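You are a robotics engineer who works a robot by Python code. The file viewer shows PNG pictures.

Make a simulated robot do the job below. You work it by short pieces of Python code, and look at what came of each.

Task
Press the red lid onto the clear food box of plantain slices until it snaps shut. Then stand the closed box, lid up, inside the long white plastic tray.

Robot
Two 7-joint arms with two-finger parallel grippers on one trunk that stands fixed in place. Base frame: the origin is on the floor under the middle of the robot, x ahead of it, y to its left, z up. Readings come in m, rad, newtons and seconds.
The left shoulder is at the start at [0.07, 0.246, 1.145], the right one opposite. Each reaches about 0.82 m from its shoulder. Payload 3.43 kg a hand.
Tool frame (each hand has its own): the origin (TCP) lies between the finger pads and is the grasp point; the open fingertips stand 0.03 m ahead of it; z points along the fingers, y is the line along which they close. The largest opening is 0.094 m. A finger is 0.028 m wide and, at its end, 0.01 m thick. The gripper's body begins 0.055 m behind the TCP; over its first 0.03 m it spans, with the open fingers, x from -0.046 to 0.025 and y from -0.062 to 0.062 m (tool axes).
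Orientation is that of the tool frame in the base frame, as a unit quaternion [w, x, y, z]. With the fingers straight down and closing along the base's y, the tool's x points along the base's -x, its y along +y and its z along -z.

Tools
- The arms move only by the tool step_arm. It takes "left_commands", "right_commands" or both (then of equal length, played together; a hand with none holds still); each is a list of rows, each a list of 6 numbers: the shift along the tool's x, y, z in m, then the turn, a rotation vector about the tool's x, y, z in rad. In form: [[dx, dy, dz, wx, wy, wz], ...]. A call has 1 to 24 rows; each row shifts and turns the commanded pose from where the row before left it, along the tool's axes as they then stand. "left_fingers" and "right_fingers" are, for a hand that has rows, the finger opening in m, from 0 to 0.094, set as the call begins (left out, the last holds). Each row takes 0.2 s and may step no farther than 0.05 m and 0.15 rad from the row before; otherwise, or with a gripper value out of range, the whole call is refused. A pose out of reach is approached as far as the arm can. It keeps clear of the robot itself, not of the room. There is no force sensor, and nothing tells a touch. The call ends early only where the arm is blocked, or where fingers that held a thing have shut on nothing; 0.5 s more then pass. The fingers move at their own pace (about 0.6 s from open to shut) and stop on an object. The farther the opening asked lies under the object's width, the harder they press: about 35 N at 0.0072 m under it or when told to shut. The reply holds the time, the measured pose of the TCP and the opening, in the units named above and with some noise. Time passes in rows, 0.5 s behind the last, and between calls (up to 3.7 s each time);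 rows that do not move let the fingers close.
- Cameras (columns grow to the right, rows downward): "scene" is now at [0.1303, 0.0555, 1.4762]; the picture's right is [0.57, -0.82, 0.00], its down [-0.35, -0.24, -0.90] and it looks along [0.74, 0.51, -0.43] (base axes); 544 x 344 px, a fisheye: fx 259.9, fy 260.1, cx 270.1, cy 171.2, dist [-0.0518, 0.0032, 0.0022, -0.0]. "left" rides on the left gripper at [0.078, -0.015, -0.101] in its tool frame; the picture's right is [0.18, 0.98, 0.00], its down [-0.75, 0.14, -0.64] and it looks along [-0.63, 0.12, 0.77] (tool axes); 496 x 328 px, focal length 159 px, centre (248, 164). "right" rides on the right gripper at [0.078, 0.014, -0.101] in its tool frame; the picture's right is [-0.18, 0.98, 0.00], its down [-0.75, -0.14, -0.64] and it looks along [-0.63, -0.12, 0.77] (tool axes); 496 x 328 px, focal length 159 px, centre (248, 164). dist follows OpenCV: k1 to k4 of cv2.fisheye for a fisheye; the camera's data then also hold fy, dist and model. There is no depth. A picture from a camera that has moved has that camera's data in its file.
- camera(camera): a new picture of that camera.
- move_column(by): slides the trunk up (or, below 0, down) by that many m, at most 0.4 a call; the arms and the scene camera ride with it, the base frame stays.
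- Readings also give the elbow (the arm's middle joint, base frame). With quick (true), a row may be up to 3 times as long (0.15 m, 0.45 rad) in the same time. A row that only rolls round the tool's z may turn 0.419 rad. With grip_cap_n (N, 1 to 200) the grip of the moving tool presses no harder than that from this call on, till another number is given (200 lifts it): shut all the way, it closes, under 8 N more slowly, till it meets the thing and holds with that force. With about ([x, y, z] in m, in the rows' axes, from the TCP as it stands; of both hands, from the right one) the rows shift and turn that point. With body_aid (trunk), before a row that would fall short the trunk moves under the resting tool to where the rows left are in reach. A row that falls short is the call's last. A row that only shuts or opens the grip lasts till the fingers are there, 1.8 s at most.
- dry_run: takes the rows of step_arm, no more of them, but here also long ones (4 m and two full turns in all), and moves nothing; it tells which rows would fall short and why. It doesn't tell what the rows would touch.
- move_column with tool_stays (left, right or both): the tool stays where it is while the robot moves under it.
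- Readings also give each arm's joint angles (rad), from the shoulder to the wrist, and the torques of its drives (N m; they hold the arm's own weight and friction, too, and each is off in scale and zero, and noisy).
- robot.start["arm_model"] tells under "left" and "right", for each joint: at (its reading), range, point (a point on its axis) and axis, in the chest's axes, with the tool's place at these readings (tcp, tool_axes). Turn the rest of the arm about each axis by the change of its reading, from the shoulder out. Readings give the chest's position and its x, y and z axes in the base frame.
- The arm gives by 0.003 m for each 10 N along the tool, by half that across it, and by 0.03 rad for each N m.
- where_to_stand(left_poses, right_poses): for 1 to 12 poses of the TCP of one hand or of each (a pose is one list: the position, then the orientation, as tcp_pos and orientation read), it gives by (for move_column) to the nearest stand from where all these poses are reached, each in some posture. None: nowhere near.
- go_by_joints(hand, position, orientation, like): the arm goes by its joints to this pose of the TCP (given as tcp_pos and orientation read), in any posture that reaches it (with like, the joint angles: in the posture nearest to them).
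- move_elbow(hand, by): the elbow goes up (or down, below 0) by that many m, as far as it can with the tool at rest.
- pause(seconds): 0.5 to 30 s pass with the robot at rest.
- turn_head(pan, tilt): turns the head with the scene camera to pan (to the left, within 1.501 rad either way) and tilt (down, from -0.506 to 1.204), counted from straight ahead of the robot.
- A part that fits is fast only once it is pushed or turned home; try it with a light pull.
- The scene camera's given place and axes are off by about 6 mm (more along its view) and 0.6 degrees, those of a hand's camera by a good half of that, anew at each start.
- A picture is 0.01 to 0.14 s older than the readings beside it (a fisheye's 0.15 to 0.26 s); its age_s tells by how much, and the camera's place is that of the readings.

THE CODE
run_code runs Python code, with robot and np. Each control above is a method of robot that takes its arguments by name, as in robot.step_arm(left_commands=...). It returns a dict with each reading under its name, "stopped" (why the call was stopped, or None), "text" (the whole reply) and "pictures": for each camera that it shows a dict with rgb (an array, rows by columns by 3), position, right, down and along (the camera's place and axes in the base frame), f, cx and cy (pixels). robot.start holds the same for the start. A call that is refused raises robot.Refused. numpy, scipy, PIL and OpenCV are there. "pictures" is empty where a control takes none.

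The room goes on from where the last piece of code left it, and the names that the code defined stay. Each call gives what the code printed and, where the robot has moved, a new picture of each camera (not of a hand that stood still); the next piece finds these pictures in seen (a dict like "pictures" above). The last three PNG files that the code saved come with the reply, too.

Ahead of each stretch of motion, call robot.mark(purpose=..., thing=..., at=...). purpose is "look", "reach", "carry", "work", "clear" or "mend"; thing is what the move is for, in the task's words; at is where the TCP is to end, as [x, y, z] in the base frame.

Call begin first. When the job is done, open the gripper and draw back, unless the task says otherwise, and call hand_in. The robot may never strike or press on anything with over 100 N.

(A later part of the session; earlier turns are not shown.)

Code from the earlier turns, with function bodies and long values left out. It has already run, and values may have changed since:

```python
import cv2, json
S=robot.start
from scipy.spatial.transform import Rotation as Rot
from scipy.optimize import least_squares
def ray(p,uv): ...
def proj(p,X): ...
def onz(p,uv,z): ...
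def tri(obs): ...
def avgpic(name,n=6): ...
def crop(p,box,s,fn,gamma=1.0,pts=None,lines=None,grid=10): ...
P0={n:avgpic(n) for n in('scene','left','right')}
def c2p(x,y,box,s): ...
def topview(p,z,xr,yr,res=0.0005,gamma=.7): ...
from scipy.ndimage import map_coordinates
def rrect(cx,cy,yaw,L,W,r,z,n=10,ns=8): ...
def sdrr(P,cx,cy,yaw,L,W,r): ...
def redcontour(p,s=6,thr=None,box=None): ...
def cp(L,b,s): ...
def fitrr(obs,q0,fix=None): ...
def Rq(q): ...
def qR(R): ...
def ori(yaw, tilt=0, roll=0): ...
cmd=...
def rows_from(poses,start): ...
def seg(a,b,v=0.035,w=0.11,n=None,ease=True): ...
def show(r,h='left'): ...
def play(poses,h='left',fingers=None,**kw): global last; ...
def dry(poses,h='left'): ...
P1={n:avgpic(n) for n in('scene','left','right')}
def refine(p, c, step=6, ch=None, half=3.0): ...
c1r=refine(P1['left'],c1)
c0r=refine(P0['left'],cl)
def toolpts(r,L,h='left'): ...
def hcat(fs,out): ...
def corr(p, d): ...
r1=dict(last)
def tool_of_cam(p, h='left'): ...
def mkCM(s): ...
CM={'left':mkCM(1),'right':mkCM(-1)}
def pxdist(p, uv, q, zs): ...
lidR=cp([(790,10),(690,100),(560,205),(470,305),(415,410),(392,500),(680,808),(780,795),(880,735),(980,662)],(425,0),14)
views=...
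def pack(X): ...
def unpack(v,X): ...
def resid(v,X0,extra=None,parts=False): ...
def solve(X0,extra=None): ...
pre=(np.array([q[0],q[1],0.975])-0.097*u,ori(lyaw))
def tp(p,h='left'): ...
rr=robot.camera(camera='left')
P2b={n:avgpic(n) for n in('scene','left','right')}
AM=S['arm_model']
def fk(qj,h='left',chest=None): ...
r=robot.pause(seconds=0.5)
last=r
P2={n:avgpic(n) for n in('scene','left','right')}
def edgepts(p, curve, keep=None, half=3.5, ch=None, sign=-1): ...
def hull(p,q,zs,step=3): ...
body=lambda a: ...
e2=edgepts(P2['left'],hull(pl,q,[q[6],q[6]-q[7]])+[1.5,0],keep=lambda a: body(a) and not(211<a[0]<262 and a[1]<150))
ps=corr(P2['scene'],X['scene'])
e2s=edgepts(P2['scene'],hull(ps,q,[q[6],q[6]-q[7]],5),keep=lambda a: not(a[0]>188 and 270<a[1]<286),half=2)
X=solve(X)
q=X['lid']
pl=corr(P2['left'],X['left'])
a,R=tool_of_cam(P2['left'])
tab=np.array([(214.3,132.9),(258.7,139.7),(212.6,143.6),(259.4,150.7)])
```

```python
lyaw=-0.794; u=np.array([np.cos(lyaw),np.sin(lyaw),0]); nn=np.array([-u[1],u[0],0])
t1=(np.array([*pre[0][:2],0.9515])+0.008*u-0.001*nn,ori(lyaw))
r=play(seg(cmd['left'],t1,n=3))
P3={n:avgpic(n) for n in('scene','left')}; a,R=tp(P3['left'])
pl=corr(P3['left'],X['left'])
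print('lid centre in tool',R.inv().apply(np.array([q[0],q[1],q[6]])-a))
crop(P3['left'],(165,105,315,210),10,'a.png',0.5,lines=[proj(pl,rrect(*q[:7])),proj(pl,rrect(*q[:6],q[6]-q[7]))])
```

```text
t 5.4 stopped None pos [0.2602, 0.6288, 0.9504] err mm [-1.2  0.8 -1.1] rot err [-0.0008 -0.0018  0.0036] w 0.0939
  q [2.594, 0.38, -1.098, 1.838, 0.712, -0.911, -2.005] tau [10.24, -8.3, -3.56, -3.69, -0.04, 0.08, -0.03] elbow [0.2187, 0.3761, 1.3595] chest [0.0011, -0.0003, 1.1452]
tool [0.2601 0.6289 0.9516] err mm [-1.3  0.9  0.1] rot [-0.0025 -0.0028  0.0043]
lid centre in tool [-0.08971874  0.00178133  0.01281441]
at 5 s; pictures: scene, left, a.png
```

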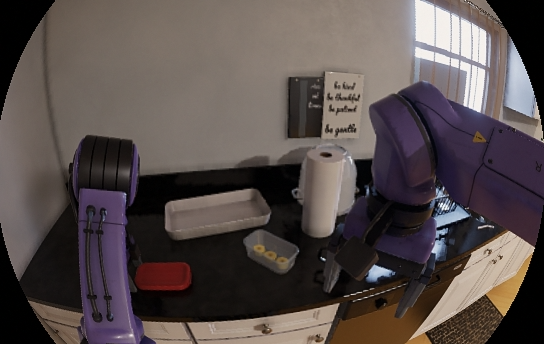

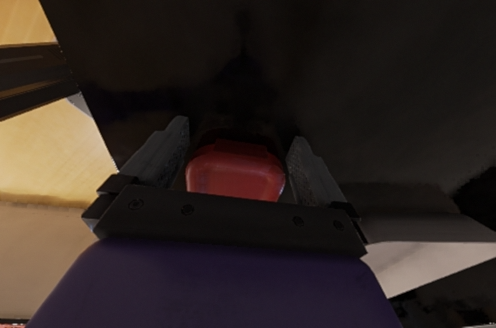

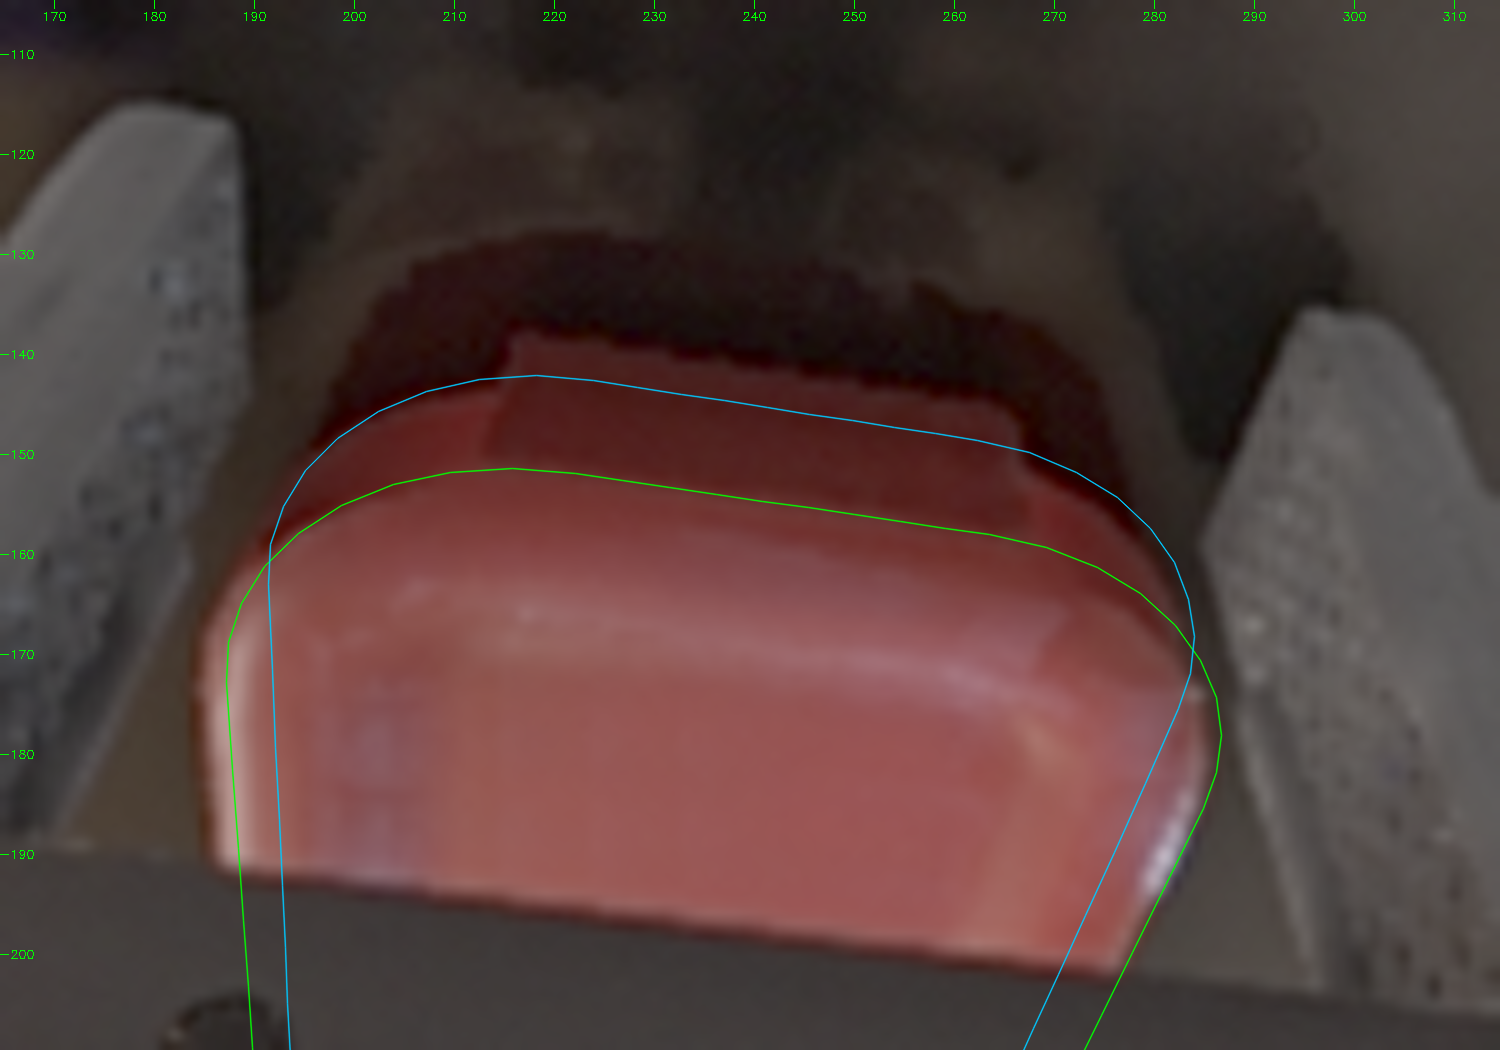

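```python
def toolcam(p,h='left'):
    # the same picture with the camera placed in a hand-fixed frame: x ahead (=-tool x), y = tool y, z up (=-tool z), origin TCP
    F=np.diag([-1,1,-1.]); o=dict(p); o['position']=F@CM[h][0]; o['right'],o['down'],o['along']=(F@CM[h][1]).T
    return corr(o,X[h])
def lid_in_hand(p,g,fn=None,keep=None,free_z=True):
    pc=toolcam(p); L=X['lid']; g=np.array(g,float)
    for it in range(3):
        qq=[g[0],g[1],g[2],*L[3:6]]
        c,s=np.cos(g[2]),np.sin(g[2]); tb=proj(pc,[[g[0]-c*L[3]/2-s*y,g[1]-s*L[3]/2+c*y,g[3]-.015] for y in(-.0285,.0285)])
        e=edgepts(p,hull(pc,qq,[g[3],g[3]-L[7]],2),keep=lambda a: body(a) and not(tb[0,0]<a[0]<tb[1,0] and a[1]<tb[1,1]+8) and (keep is None or keep(a)),half=3 if it==0 else 2,ch=lambda im:im[...,0]-0.5*im[...,1])
        z0=g[3]
        r=least_squares(lambda g:np.r_[pxdist(pc,e,[g[0],g[1],g[2],*L[3:6]],np.linspace(g[3],g[3]-L[7],6)),(g[3]-z0)*(0 if free_z else 1e5)],g,loss='soft_l1',f_scale=.4); g=r.x
    if fn: crop(p,(165,105,315,210),10,fn,0.5,lines=[proj(pc,rrect(g[0],g[1],g[2],*L[3:6],z)) for z in(g[3],g[3]-L[7])],pts=e)
    print('lid in hand: centre',np.round(g[:2],4),'yaw',round(g[2],4),'top z',round(g[3],4),'near end',np.round(g[:2]-L[3]/2*np.array([np.cos(g[2]),np.sin(g[2])]),4),'rms',round(np.std(r.fun),2))
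    return g
g3=lid_in_hand(P3['left'],[.091,0,0,-.012],'a.png')
g2=lid_in_hand(P2['left'],[.1,-.003,0,-.036])
```

```text
lid in hand: centre [0.0907 0.0003] yaw -0.0093 top z -0.0113 near end [0.0052 0.0011] rms 0.34
lid in hand: centre [ 0.0997 -0.0035] yaw -0.0075 top z -0.0354 near end [ 0.0142 -0.0029] rms 0.17
at 5 s; pictures: a.png
```

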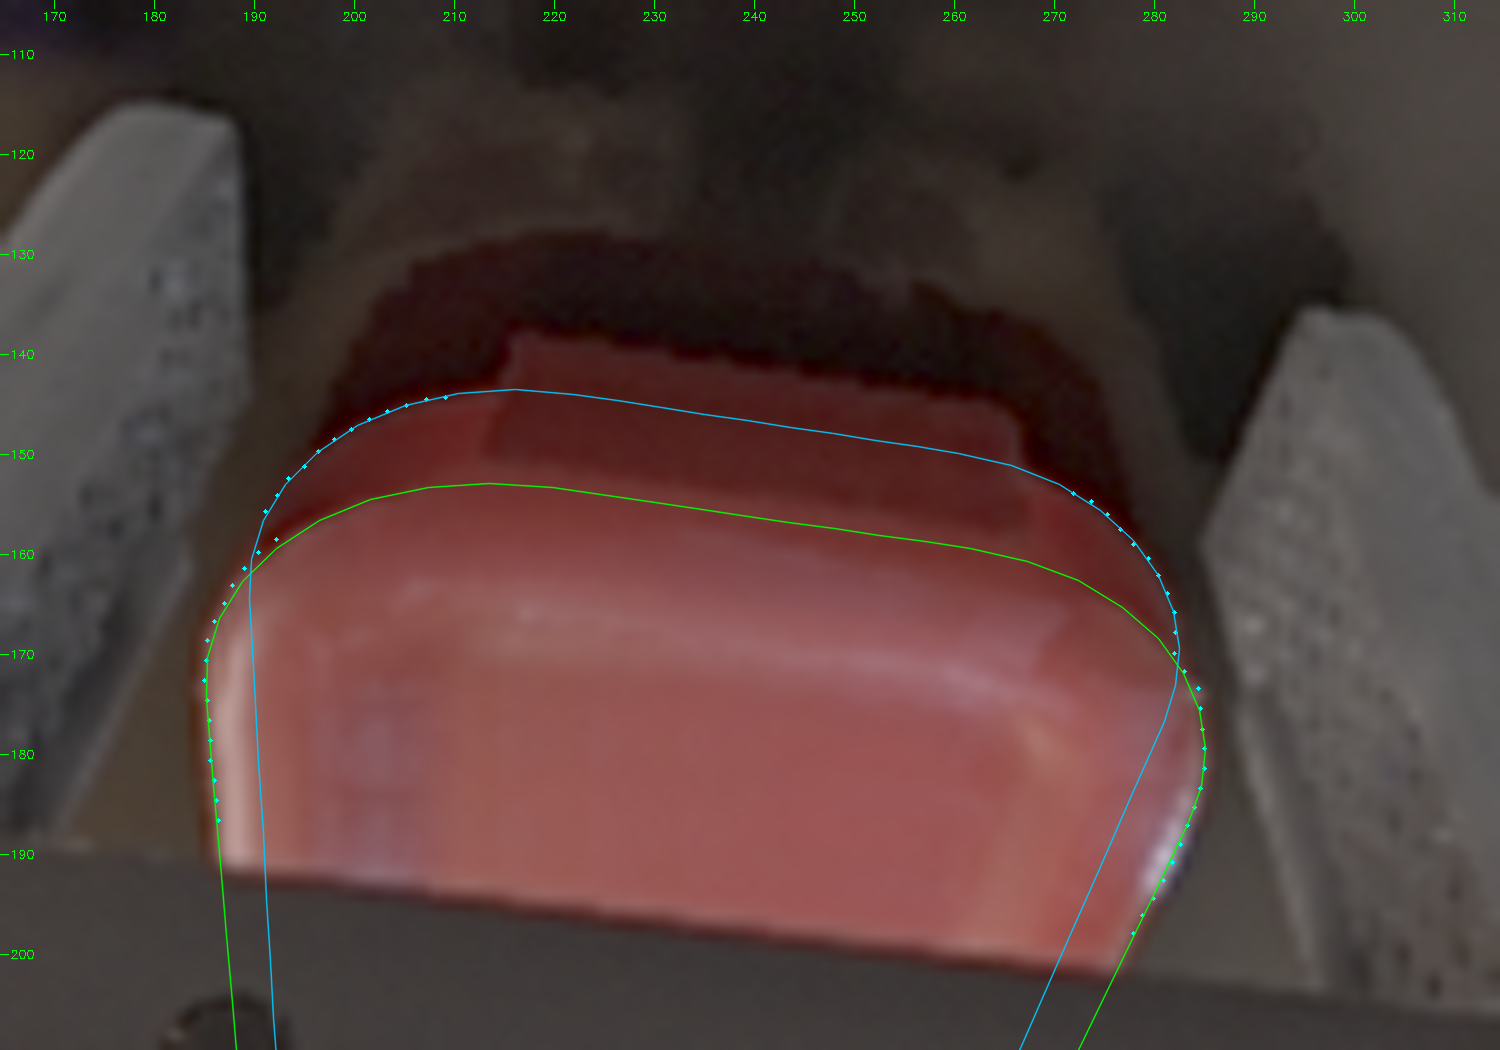

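```python
t2=(cmd['left'][0]+0.0158*u+0.001*nn,ori(lyaw-0.006))
r=play(seg(cmd['left'],t2,n=3))
P4={n:avgpic(n) for n in('left',)}
g4=lid_in_hand(P4['left'],[.077,0,0,-.0115],'a.png',keep=lambda a:197<a[0]<284)
```

```text
t 6.4 stopped None pos [0.2719, 0.6179, 0.9498] err mm [-1.3  0.5 -1.7] rot err [-0.0018  0.0008  0.0007] w 0.0939
  q [2.587, 0.353, -1.066, 1.857, 0.712, -0.902, -1.986] tau [11.42, -8.62, -3.76, -4.12, -0.01, -0.04, 0.06] elbow [0.2187, 0.3751, 1.3599] chest [0.0011, -0.0004, 1.1452]
lid in hand: centre [0.0749 0.0007] yaw -0.0007 top z -0.0105 near end [-0.0107  0.0007] rms 0.05
at 6 s; pictures: scene, left, a.png
```

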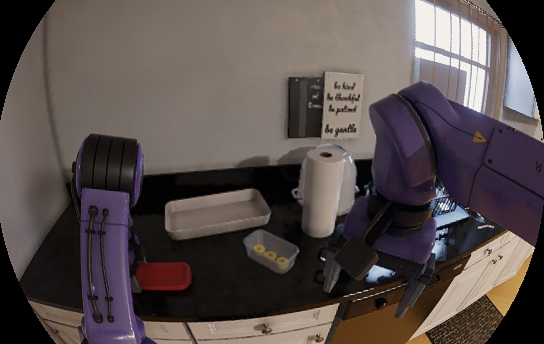

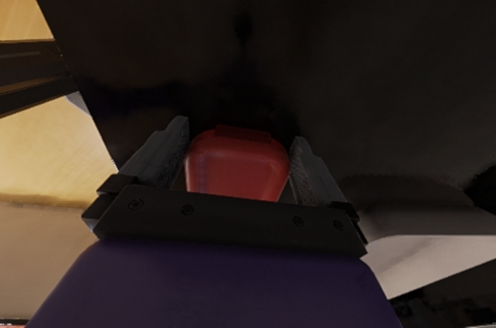

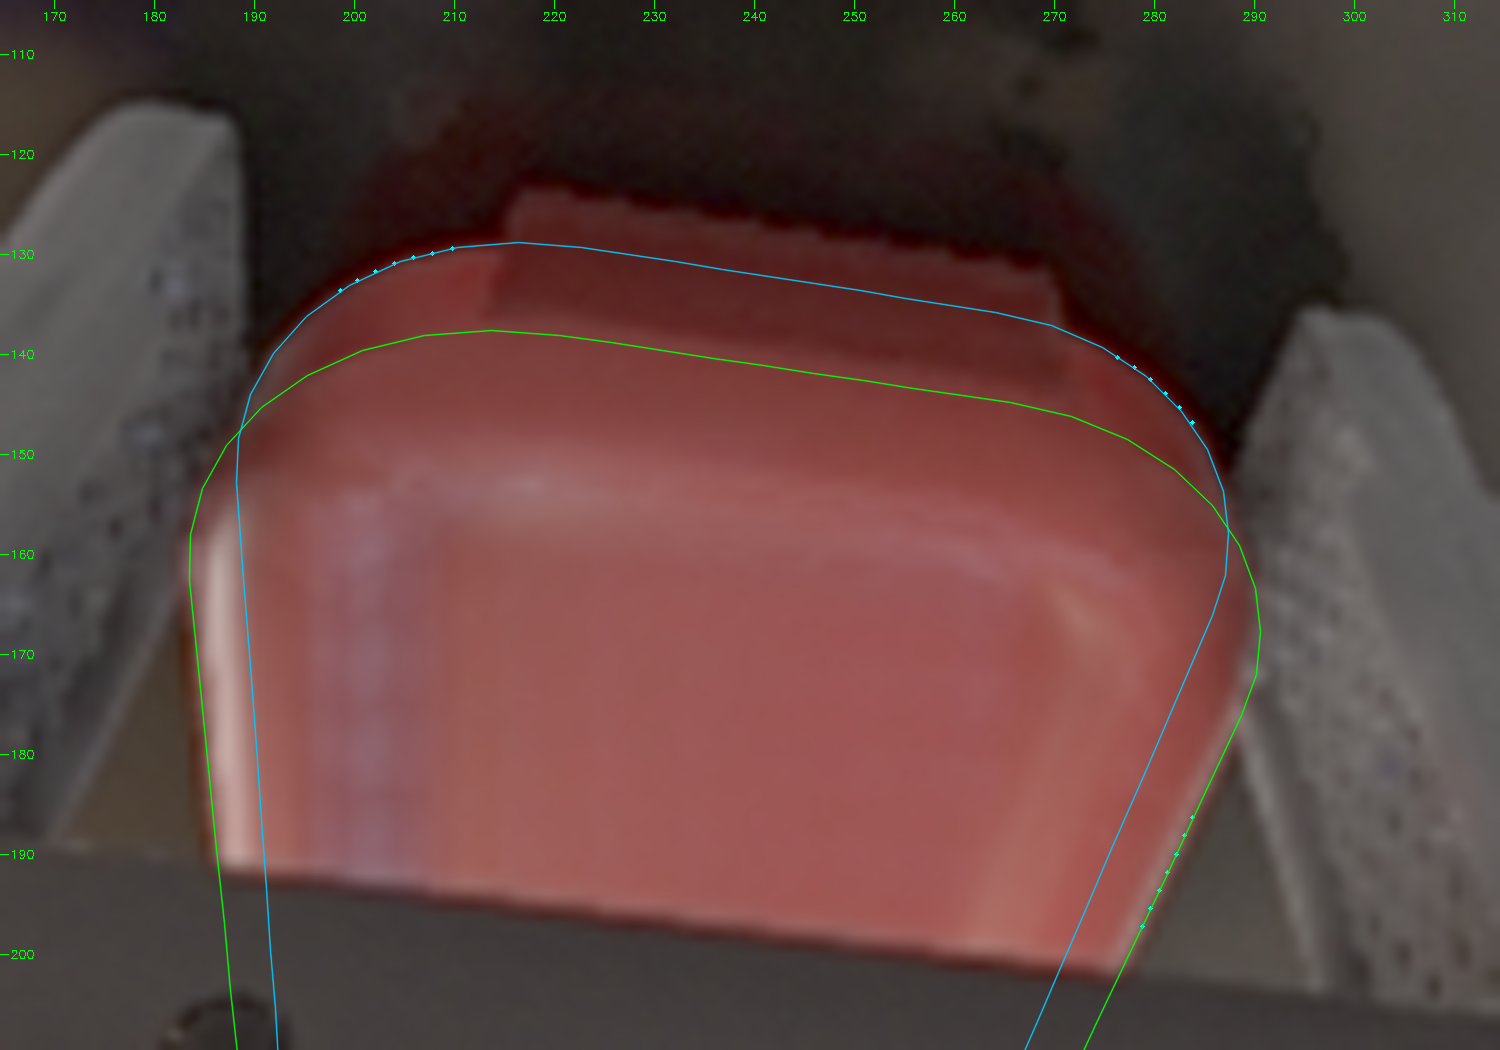

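```python
r=play([cmd['left']],fingers=0.0,grip_cap_n=22)
P5={n:avgpic(n) for n in('left',)}
g5=lid_in_hand(P5['left'],g4,'a.png',keep=lambda a:(197<a[0]<284 and a[1]<150) or a[1]>176)
```

```text
t 8.5 stopped None pos [0.2722, 0.618, 0.9501] err mm [-1.   0.6 -1.4] rot err [-0.0018  0.0008  0.0007] w 0.0489
  q [2.588, 0.354, -1.065, 1.854, 0.71, -0.904, -1.983] tau [10.53, -8.44, -3.38, -3.64, 0.04, 0.11, 0.07] elbow [0.2187, 0.3751, 1.3599] chest [0.0009, -0.0005, 1.1452]
lid in hand: centre [0.0755 0.0007] yaw 0.0211 top z -0.0103 near end [-0.01   -0.0011] rms 1.05
at 9 s; pictures: scene, left, a.png
```

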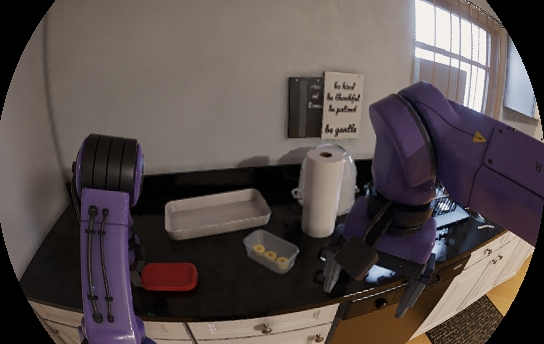

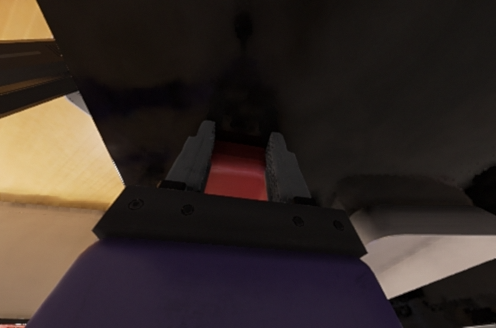

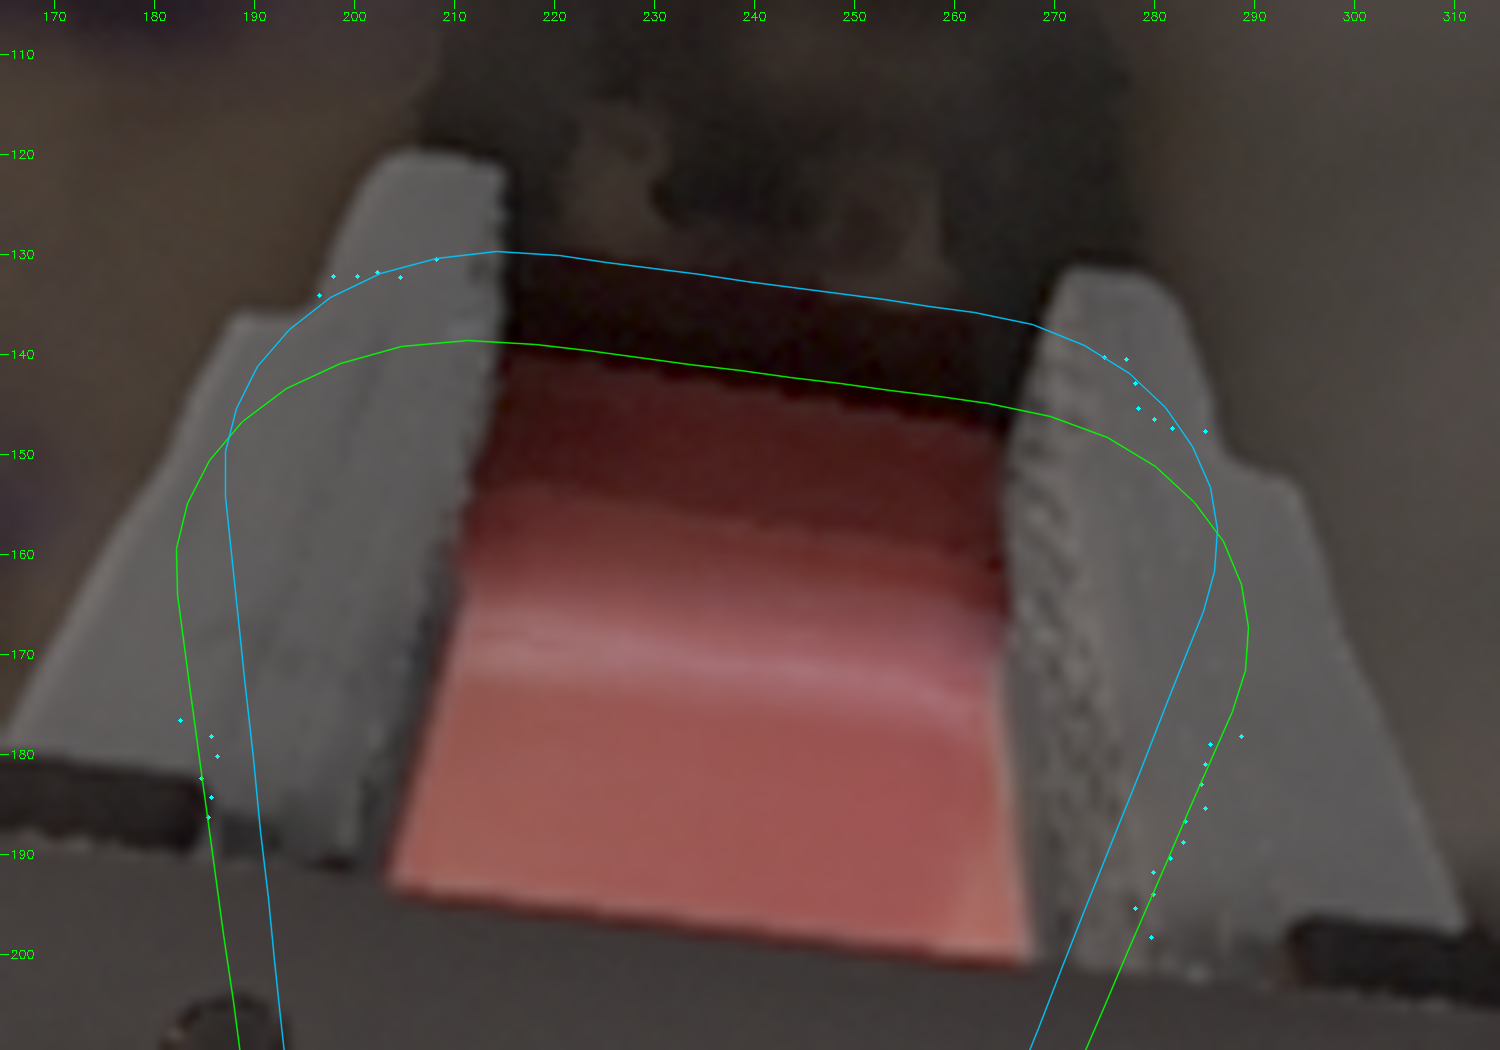

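```python
P5={n:avgpic(n) for n in('left','scene','right')}
def lid_in_scene(p,g,fn=None,keep=None,box=(115,240,215,305),free_z=False,half=3):
    pc=corr(p,X['scene']); L=X['lid']; g=np.array(g,float)
    for it in range(3):
        e=edgepts(p,hull(pc,[*g[:3],*L[3:6]],[g[3],g[3]-L[7]],2),keep=keep,half=half if it==0 else 2,ch=lambda im:im[...,0]-0.5*im[...,1])
        z0=g[3]
        r=least_squares(lambda g:np.r_[pxdist(pc,e,[*g[:3],*L[3:6]],np.linspace(g[3],g[3]-L[7],6)),(g[3]-z0)*(0 if free_z else 1e5)],g,loss='soft_l1',f_scale=.3); g=r.x
    if fn: crop(p,box,12,fn,0.6,lines=[proj(pc,rrect(*g[:3],*L[3:6],z)) for z in(g[3],g[3]-L[7])],pts=e)
    print('lid in scene',np.round(g,4),'rms',round(np.std(r.fun),2)); return g
gs2=lid_in_scene(P2['scene'],[*X['lid'][:3],X['lid'][6]],keep=lambda a:a[0]>143)
gs5=lid_in_scene(P5['scene'],[*(X['lid'][:2]+0.019*u[:2]),X['lid'][2],X['lid'][6]],'a.png',keep=lambda a:a[0]>149)
def tabline(p,v0,us=np.arange(220,262,2.),slope=.15,half=4,sign=1,ch=lambda im:im[...,0]):
    g=ch(p['rgb'].astype(float)); out=[]; ss=np.arange(-half,half,.1)
    for uu in us:
        vv=v0+slope*(uu-240)+ss; v=np.mean([map_coordinates(g,[vv+slope*k,np.full_like(vv,uu+k)],order=3) for k in(-1,0,1)],0)
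        d=sign*np.gradient(v); w=np.maximum(d-.6*d.max(),0); out.append((uu,w@vv/w.sum()))
    return np.array(out)
for nm,p,vb,vt,z in(('3',P3['left'],141,154,-.0113),('4',P4['left'],126.5,140,-.0105),('5',P5['left'],143.5,156.5,-.0105)):
    pc=toolcam(p)
    for v0,dz in((vb,-.024),(vt,-.002)):
        e=tabline(p,v0); W=onz(pc,e,z+dz); k=np.polyfit(W[:,1],W[:,0],1); print(nm,'v240',np.round(np.polyval(np.polyfit(e[:,0],e[:,1],1),240),2),'x',round(k[1],4),'yaw',round(-k[0],4))
crop(P5['left'],(185,110,300,210),12,'b.png',0.5)
crop(P5['right'],(415,0,496,80),12,'c.png',0.5)
```

```text
lid in scene [ 0.3244  0.5666 -0.7897  0.9391] rms 0.18
lid in scene [ 0.3353  0.5527 -0.8095  0.9391] rms 0.16
3 v240 141.33 x 0.0048 yaw -0.008
3 v240 154.4 x 0.0047 yaw -0.0064
4 v240 126.92 x -0.0109 yaw 0.0019
4 v240 139.26 x -0.011 yaw 0.0064
5 v240 143.56 x 0.0069 yaw -0.015
5 v240 156.87 x 0.0068 yaw -0.0222
at 9 s; pictures: a.png, b.png, c.png
```

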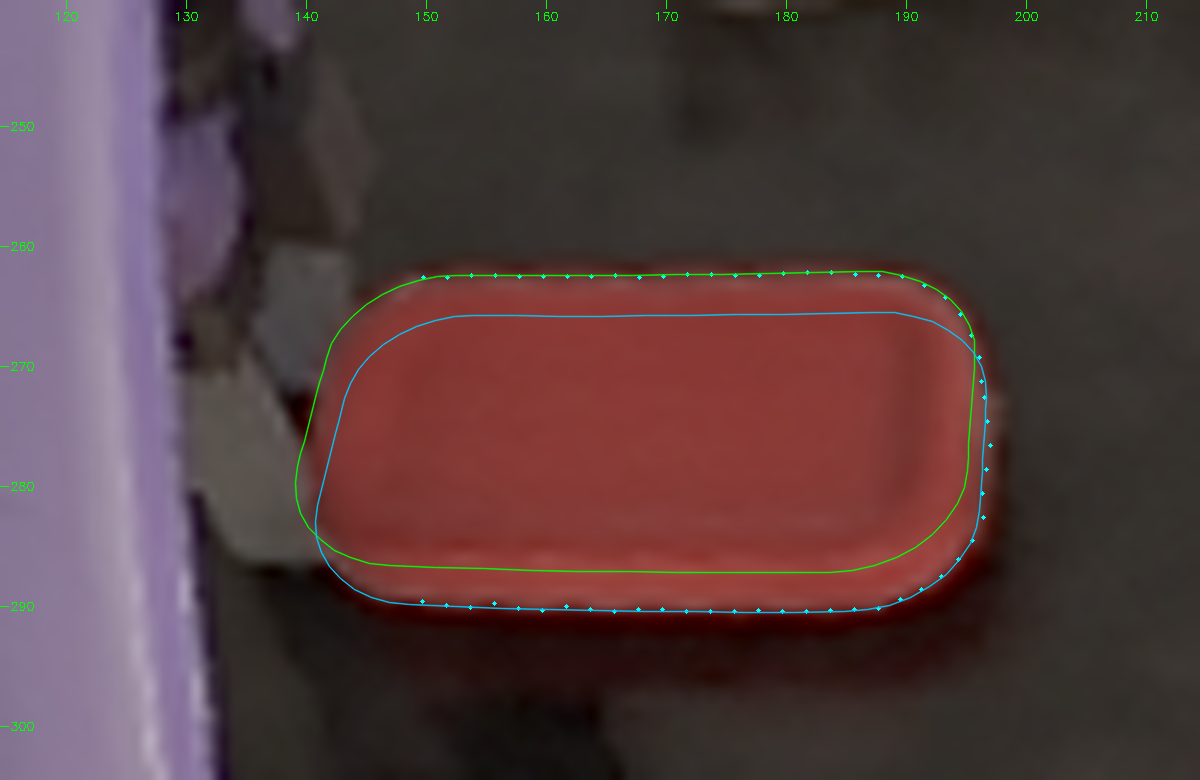

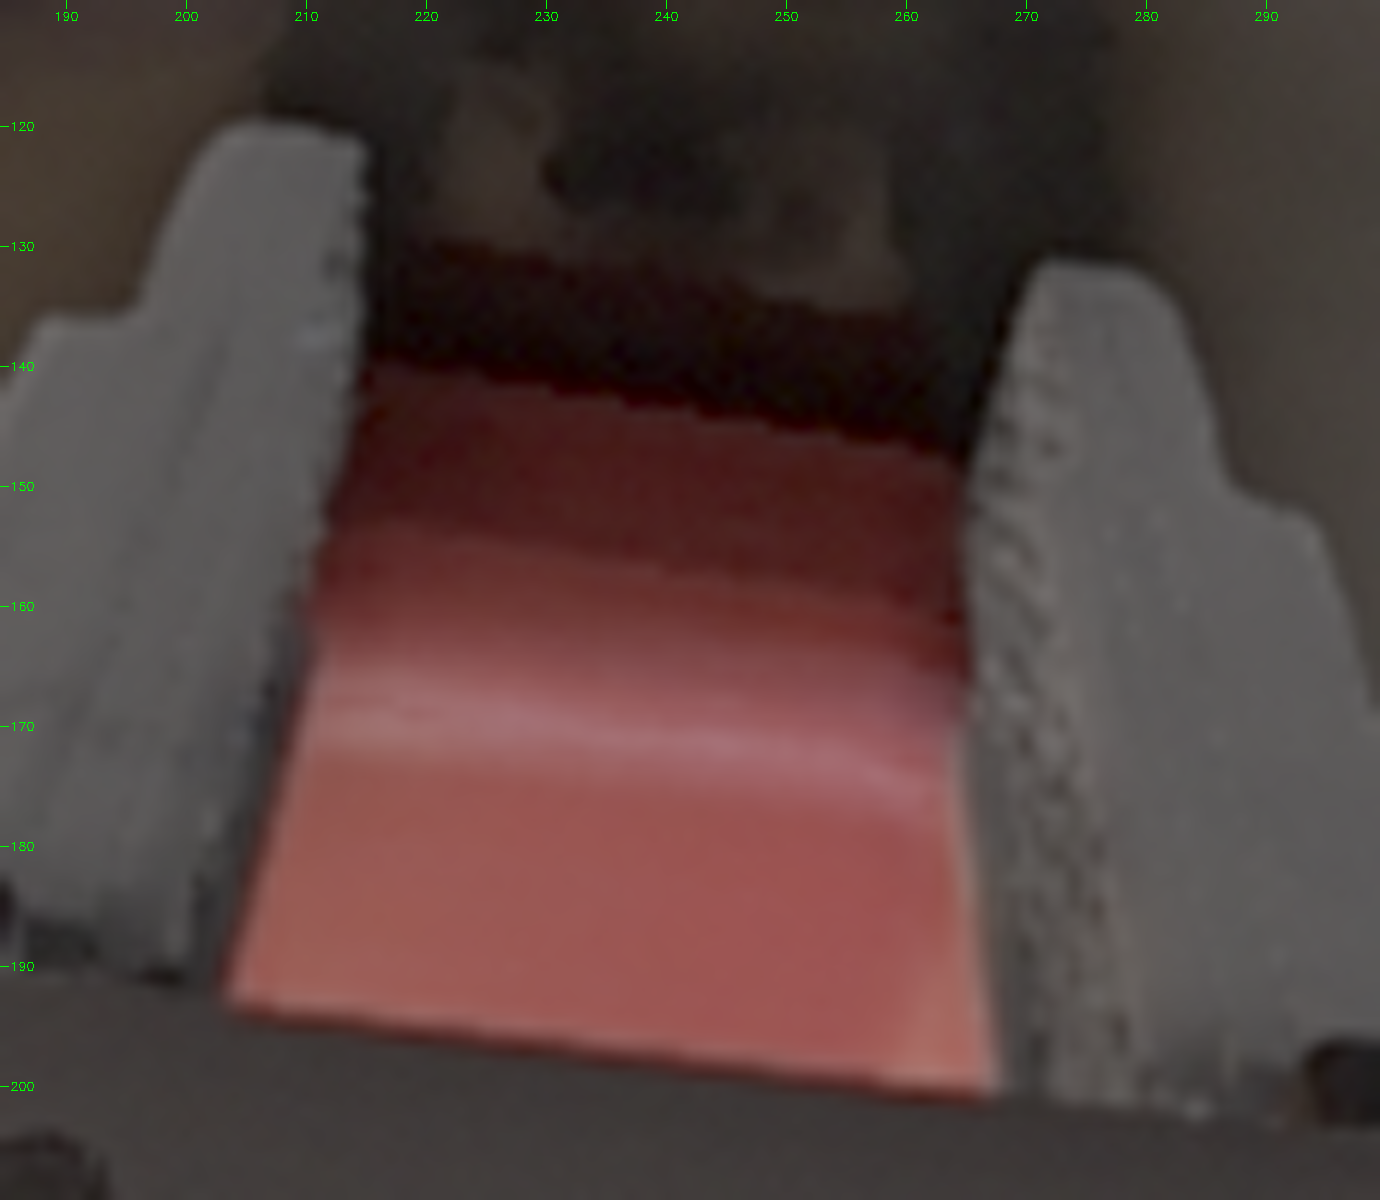

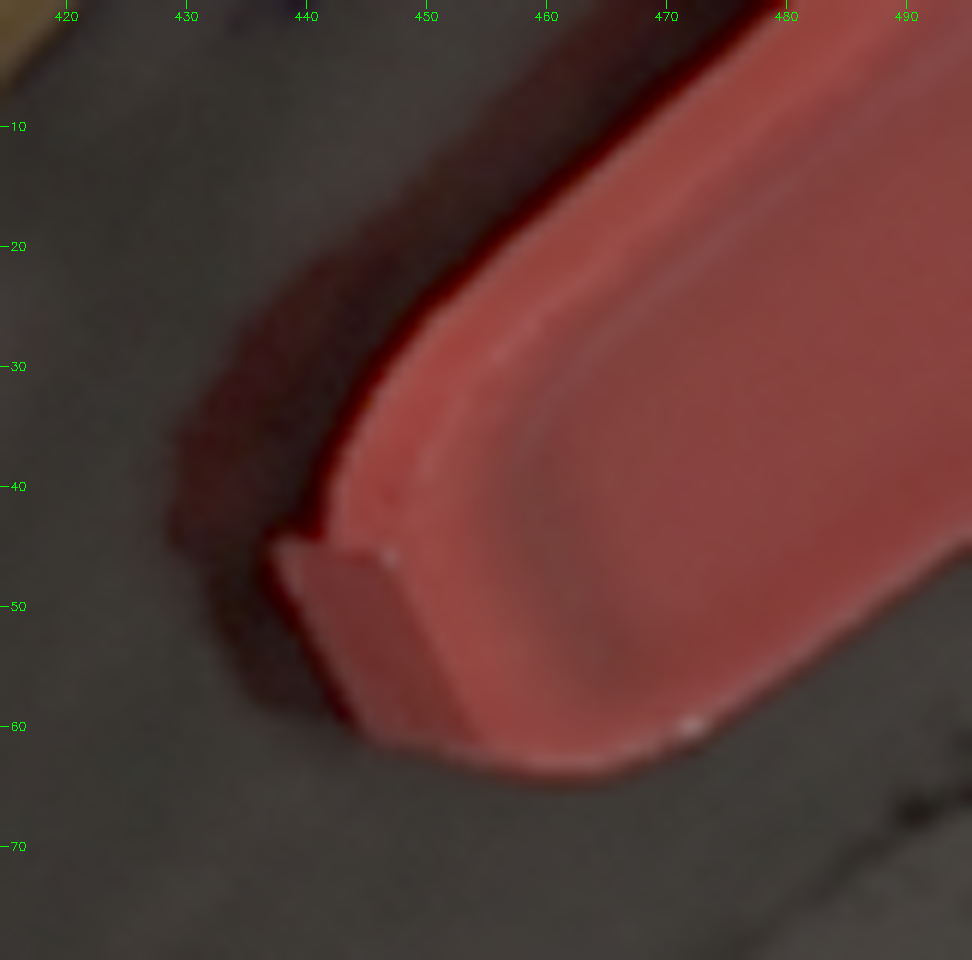

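```python
b=X['rim']; byaw=b[2]-np.pi; bu=np.array([np.cos(byaw),np.sin(byaw),0])
goal=np.array([b[0],b[1],0.99])-0.0924*bu
robot.mark(purpose='carry',thing='red lid',at=[float(v) for v in goal])
t3=(cmd['left'][0]+[0.004,-0.002,0.05],cmd['left'][1])
r=play(seg(cmd['left'],t3,n=4))
P6={n:avgpic(n) for n in('left','scene','right')}
def tabs(p,vb=143.5,vt=156.8,z=-.0105):
    pc=toolcam(p)
    for v0,dz in((vb,-.024),(vt,-.002)):
        e=tabline(p,v0,ch=lambda im:im[...,0]-(im[...,1] if dz<-.01 else 0)); W=onz(pc,e,z+dz); k=np.polyfit(W[:,1],W[:,0],1); print('tab v240',np.round(np.polyval(np.polyfit(e[:,0],e[:,1],1),240),2),'x',round(k[1],4),'yaw',round(-k[0],4))
tabs(P5['left']);tabs(P6['left'])
gs6=lid_in_scene(P6['scene'],gs5+[0.004,-0.002,0,0.05],'a.png',keep=lambda a:a[0]>146,box=(110,230,210,295))
crop(P6['left'],(185,110,300,210),8,'b.png',0.5)
```

```text
t 9.8 stopped None pos [0.2747, 0.6132, 0.9999] err mm [-2.5 -2.2 -1.6] rot err [-0.0037  0.0016  0.0007] w 0.0489
  q [2.644, 0.25, -1.114, 1.854, 0.723, -1.045, -1.908] tau [11.41, -8.38, -4.23, -4.49, 0.06, -0.05, 0.07] elbow [0.213, 0.3429, 1.3781] chest [0.001, -0.0006, 1.1447]
tab v240 143.47 x 0.0068 yaw -0.0132
tab v240 156.91 x 0.0068 yaw -0.026
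tab v240 143.27 x 0.0066 yaw -0.0162
tab v240 156.92 x 0.0068 yaw -0.0196
lid in scene [ 0.3382  0.5459 -0.8096  0.9891] rms 0.21
at 10 s; pictures: scene, left, a.png, b.png
```

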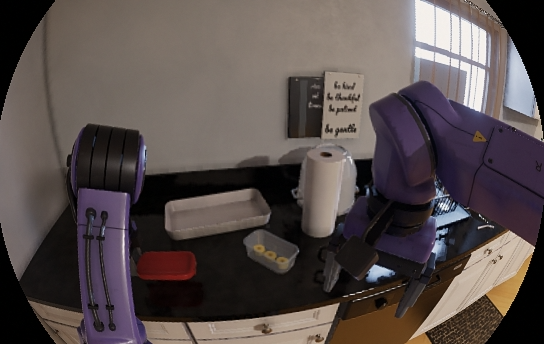

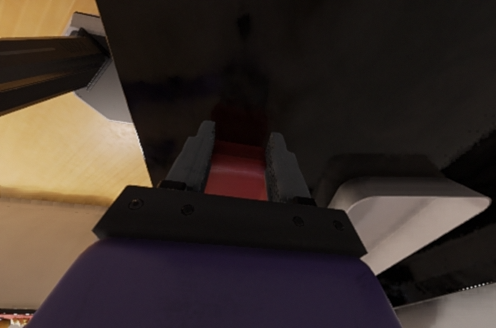

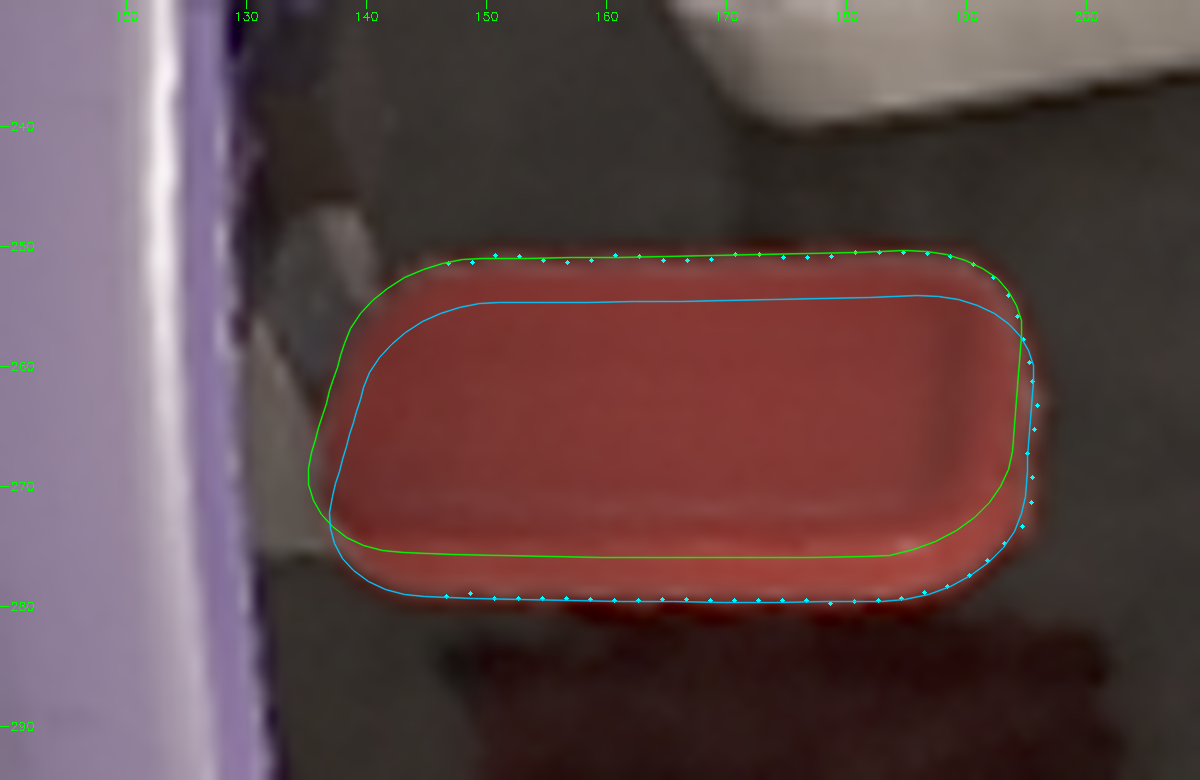

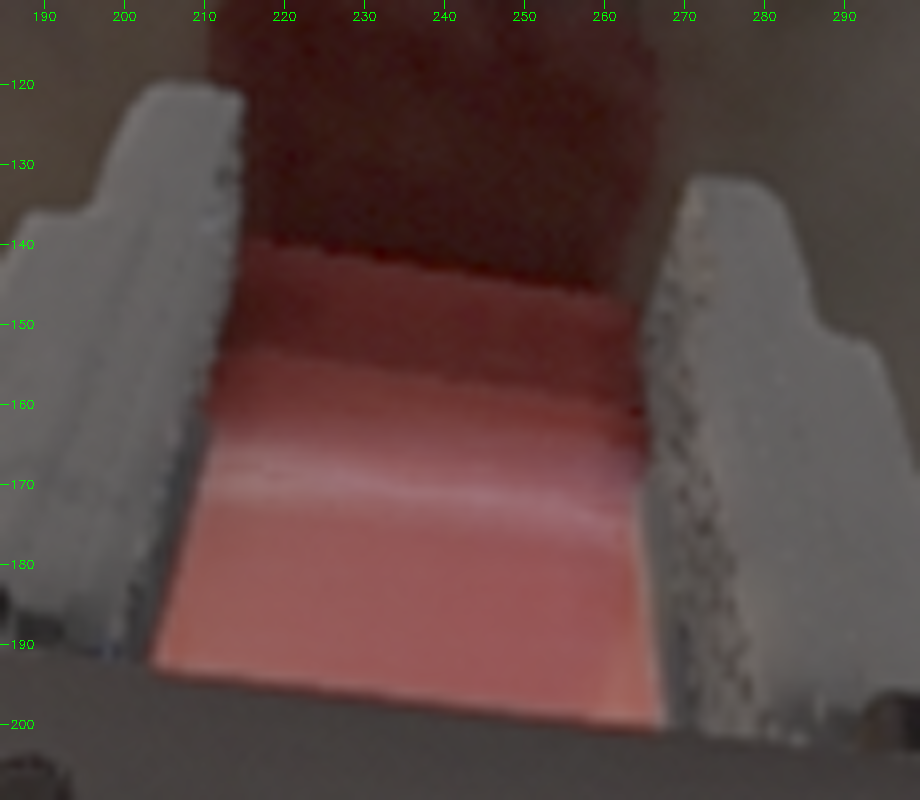

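```python
hy=byaw+0.016
t4=(np.array([0.452,0.475,1.06]),ori(hy))
path=seg(cmd['left'],t4,n=10)
d=robot.dry_run(left_commands=rows_from(path+seg(t4,(goal+[0,0,.04],ori(hy)))+[(goal,ori(hy))],cmd['left'])); print(d['text'])
if 'every row is in reach' in d['text']:
    r=play(path)
    P7={n:avgpic(n) for n in('left','scene','right')}; tp(P7['left']); tabs(P7['left'])
    pl=corr(P7['left'],X['left'])
    crop(P7['left'],(280,100,430,230),9,'a.png',0.6,lines=[proj(pl,rrect(*b[:7])),proj(pl,rrect(*b[:3],*X['foot']))])
    crop(P7['left'],(280,100,430,230),9,'b.png',0.6)
```

```text
every row is in reach
t 12.3 stopped None pos [0.4504, 0.4756, 1.0616] err mm [-1.6  0.6  1.6] rot err [-0.0028  0.0001 -0.0049] w 0.0489
  q [2.662, 0.019, -0.663, 1.705, 0.665, -1.248, -2.053] tau [17.31, -4.11, -3.01, -5.03, -0.01, 0.06, -0.03] elbow [0.2205, 0.2716, 1.3932] chest [0.0011, -0.0005, 1.1447]
tool [0.451  0.4765 1.0616] err mm [-1.   1.5  1.6] rot [-0.0041  0.0005 -0.0003]
tab v240 143.39 x 0.0067 yaw -0.0261
tab v240 156.91 x 0.0068 yaw -0.0285
at 12 s; pictures: scene, left, a.png, b.png
```

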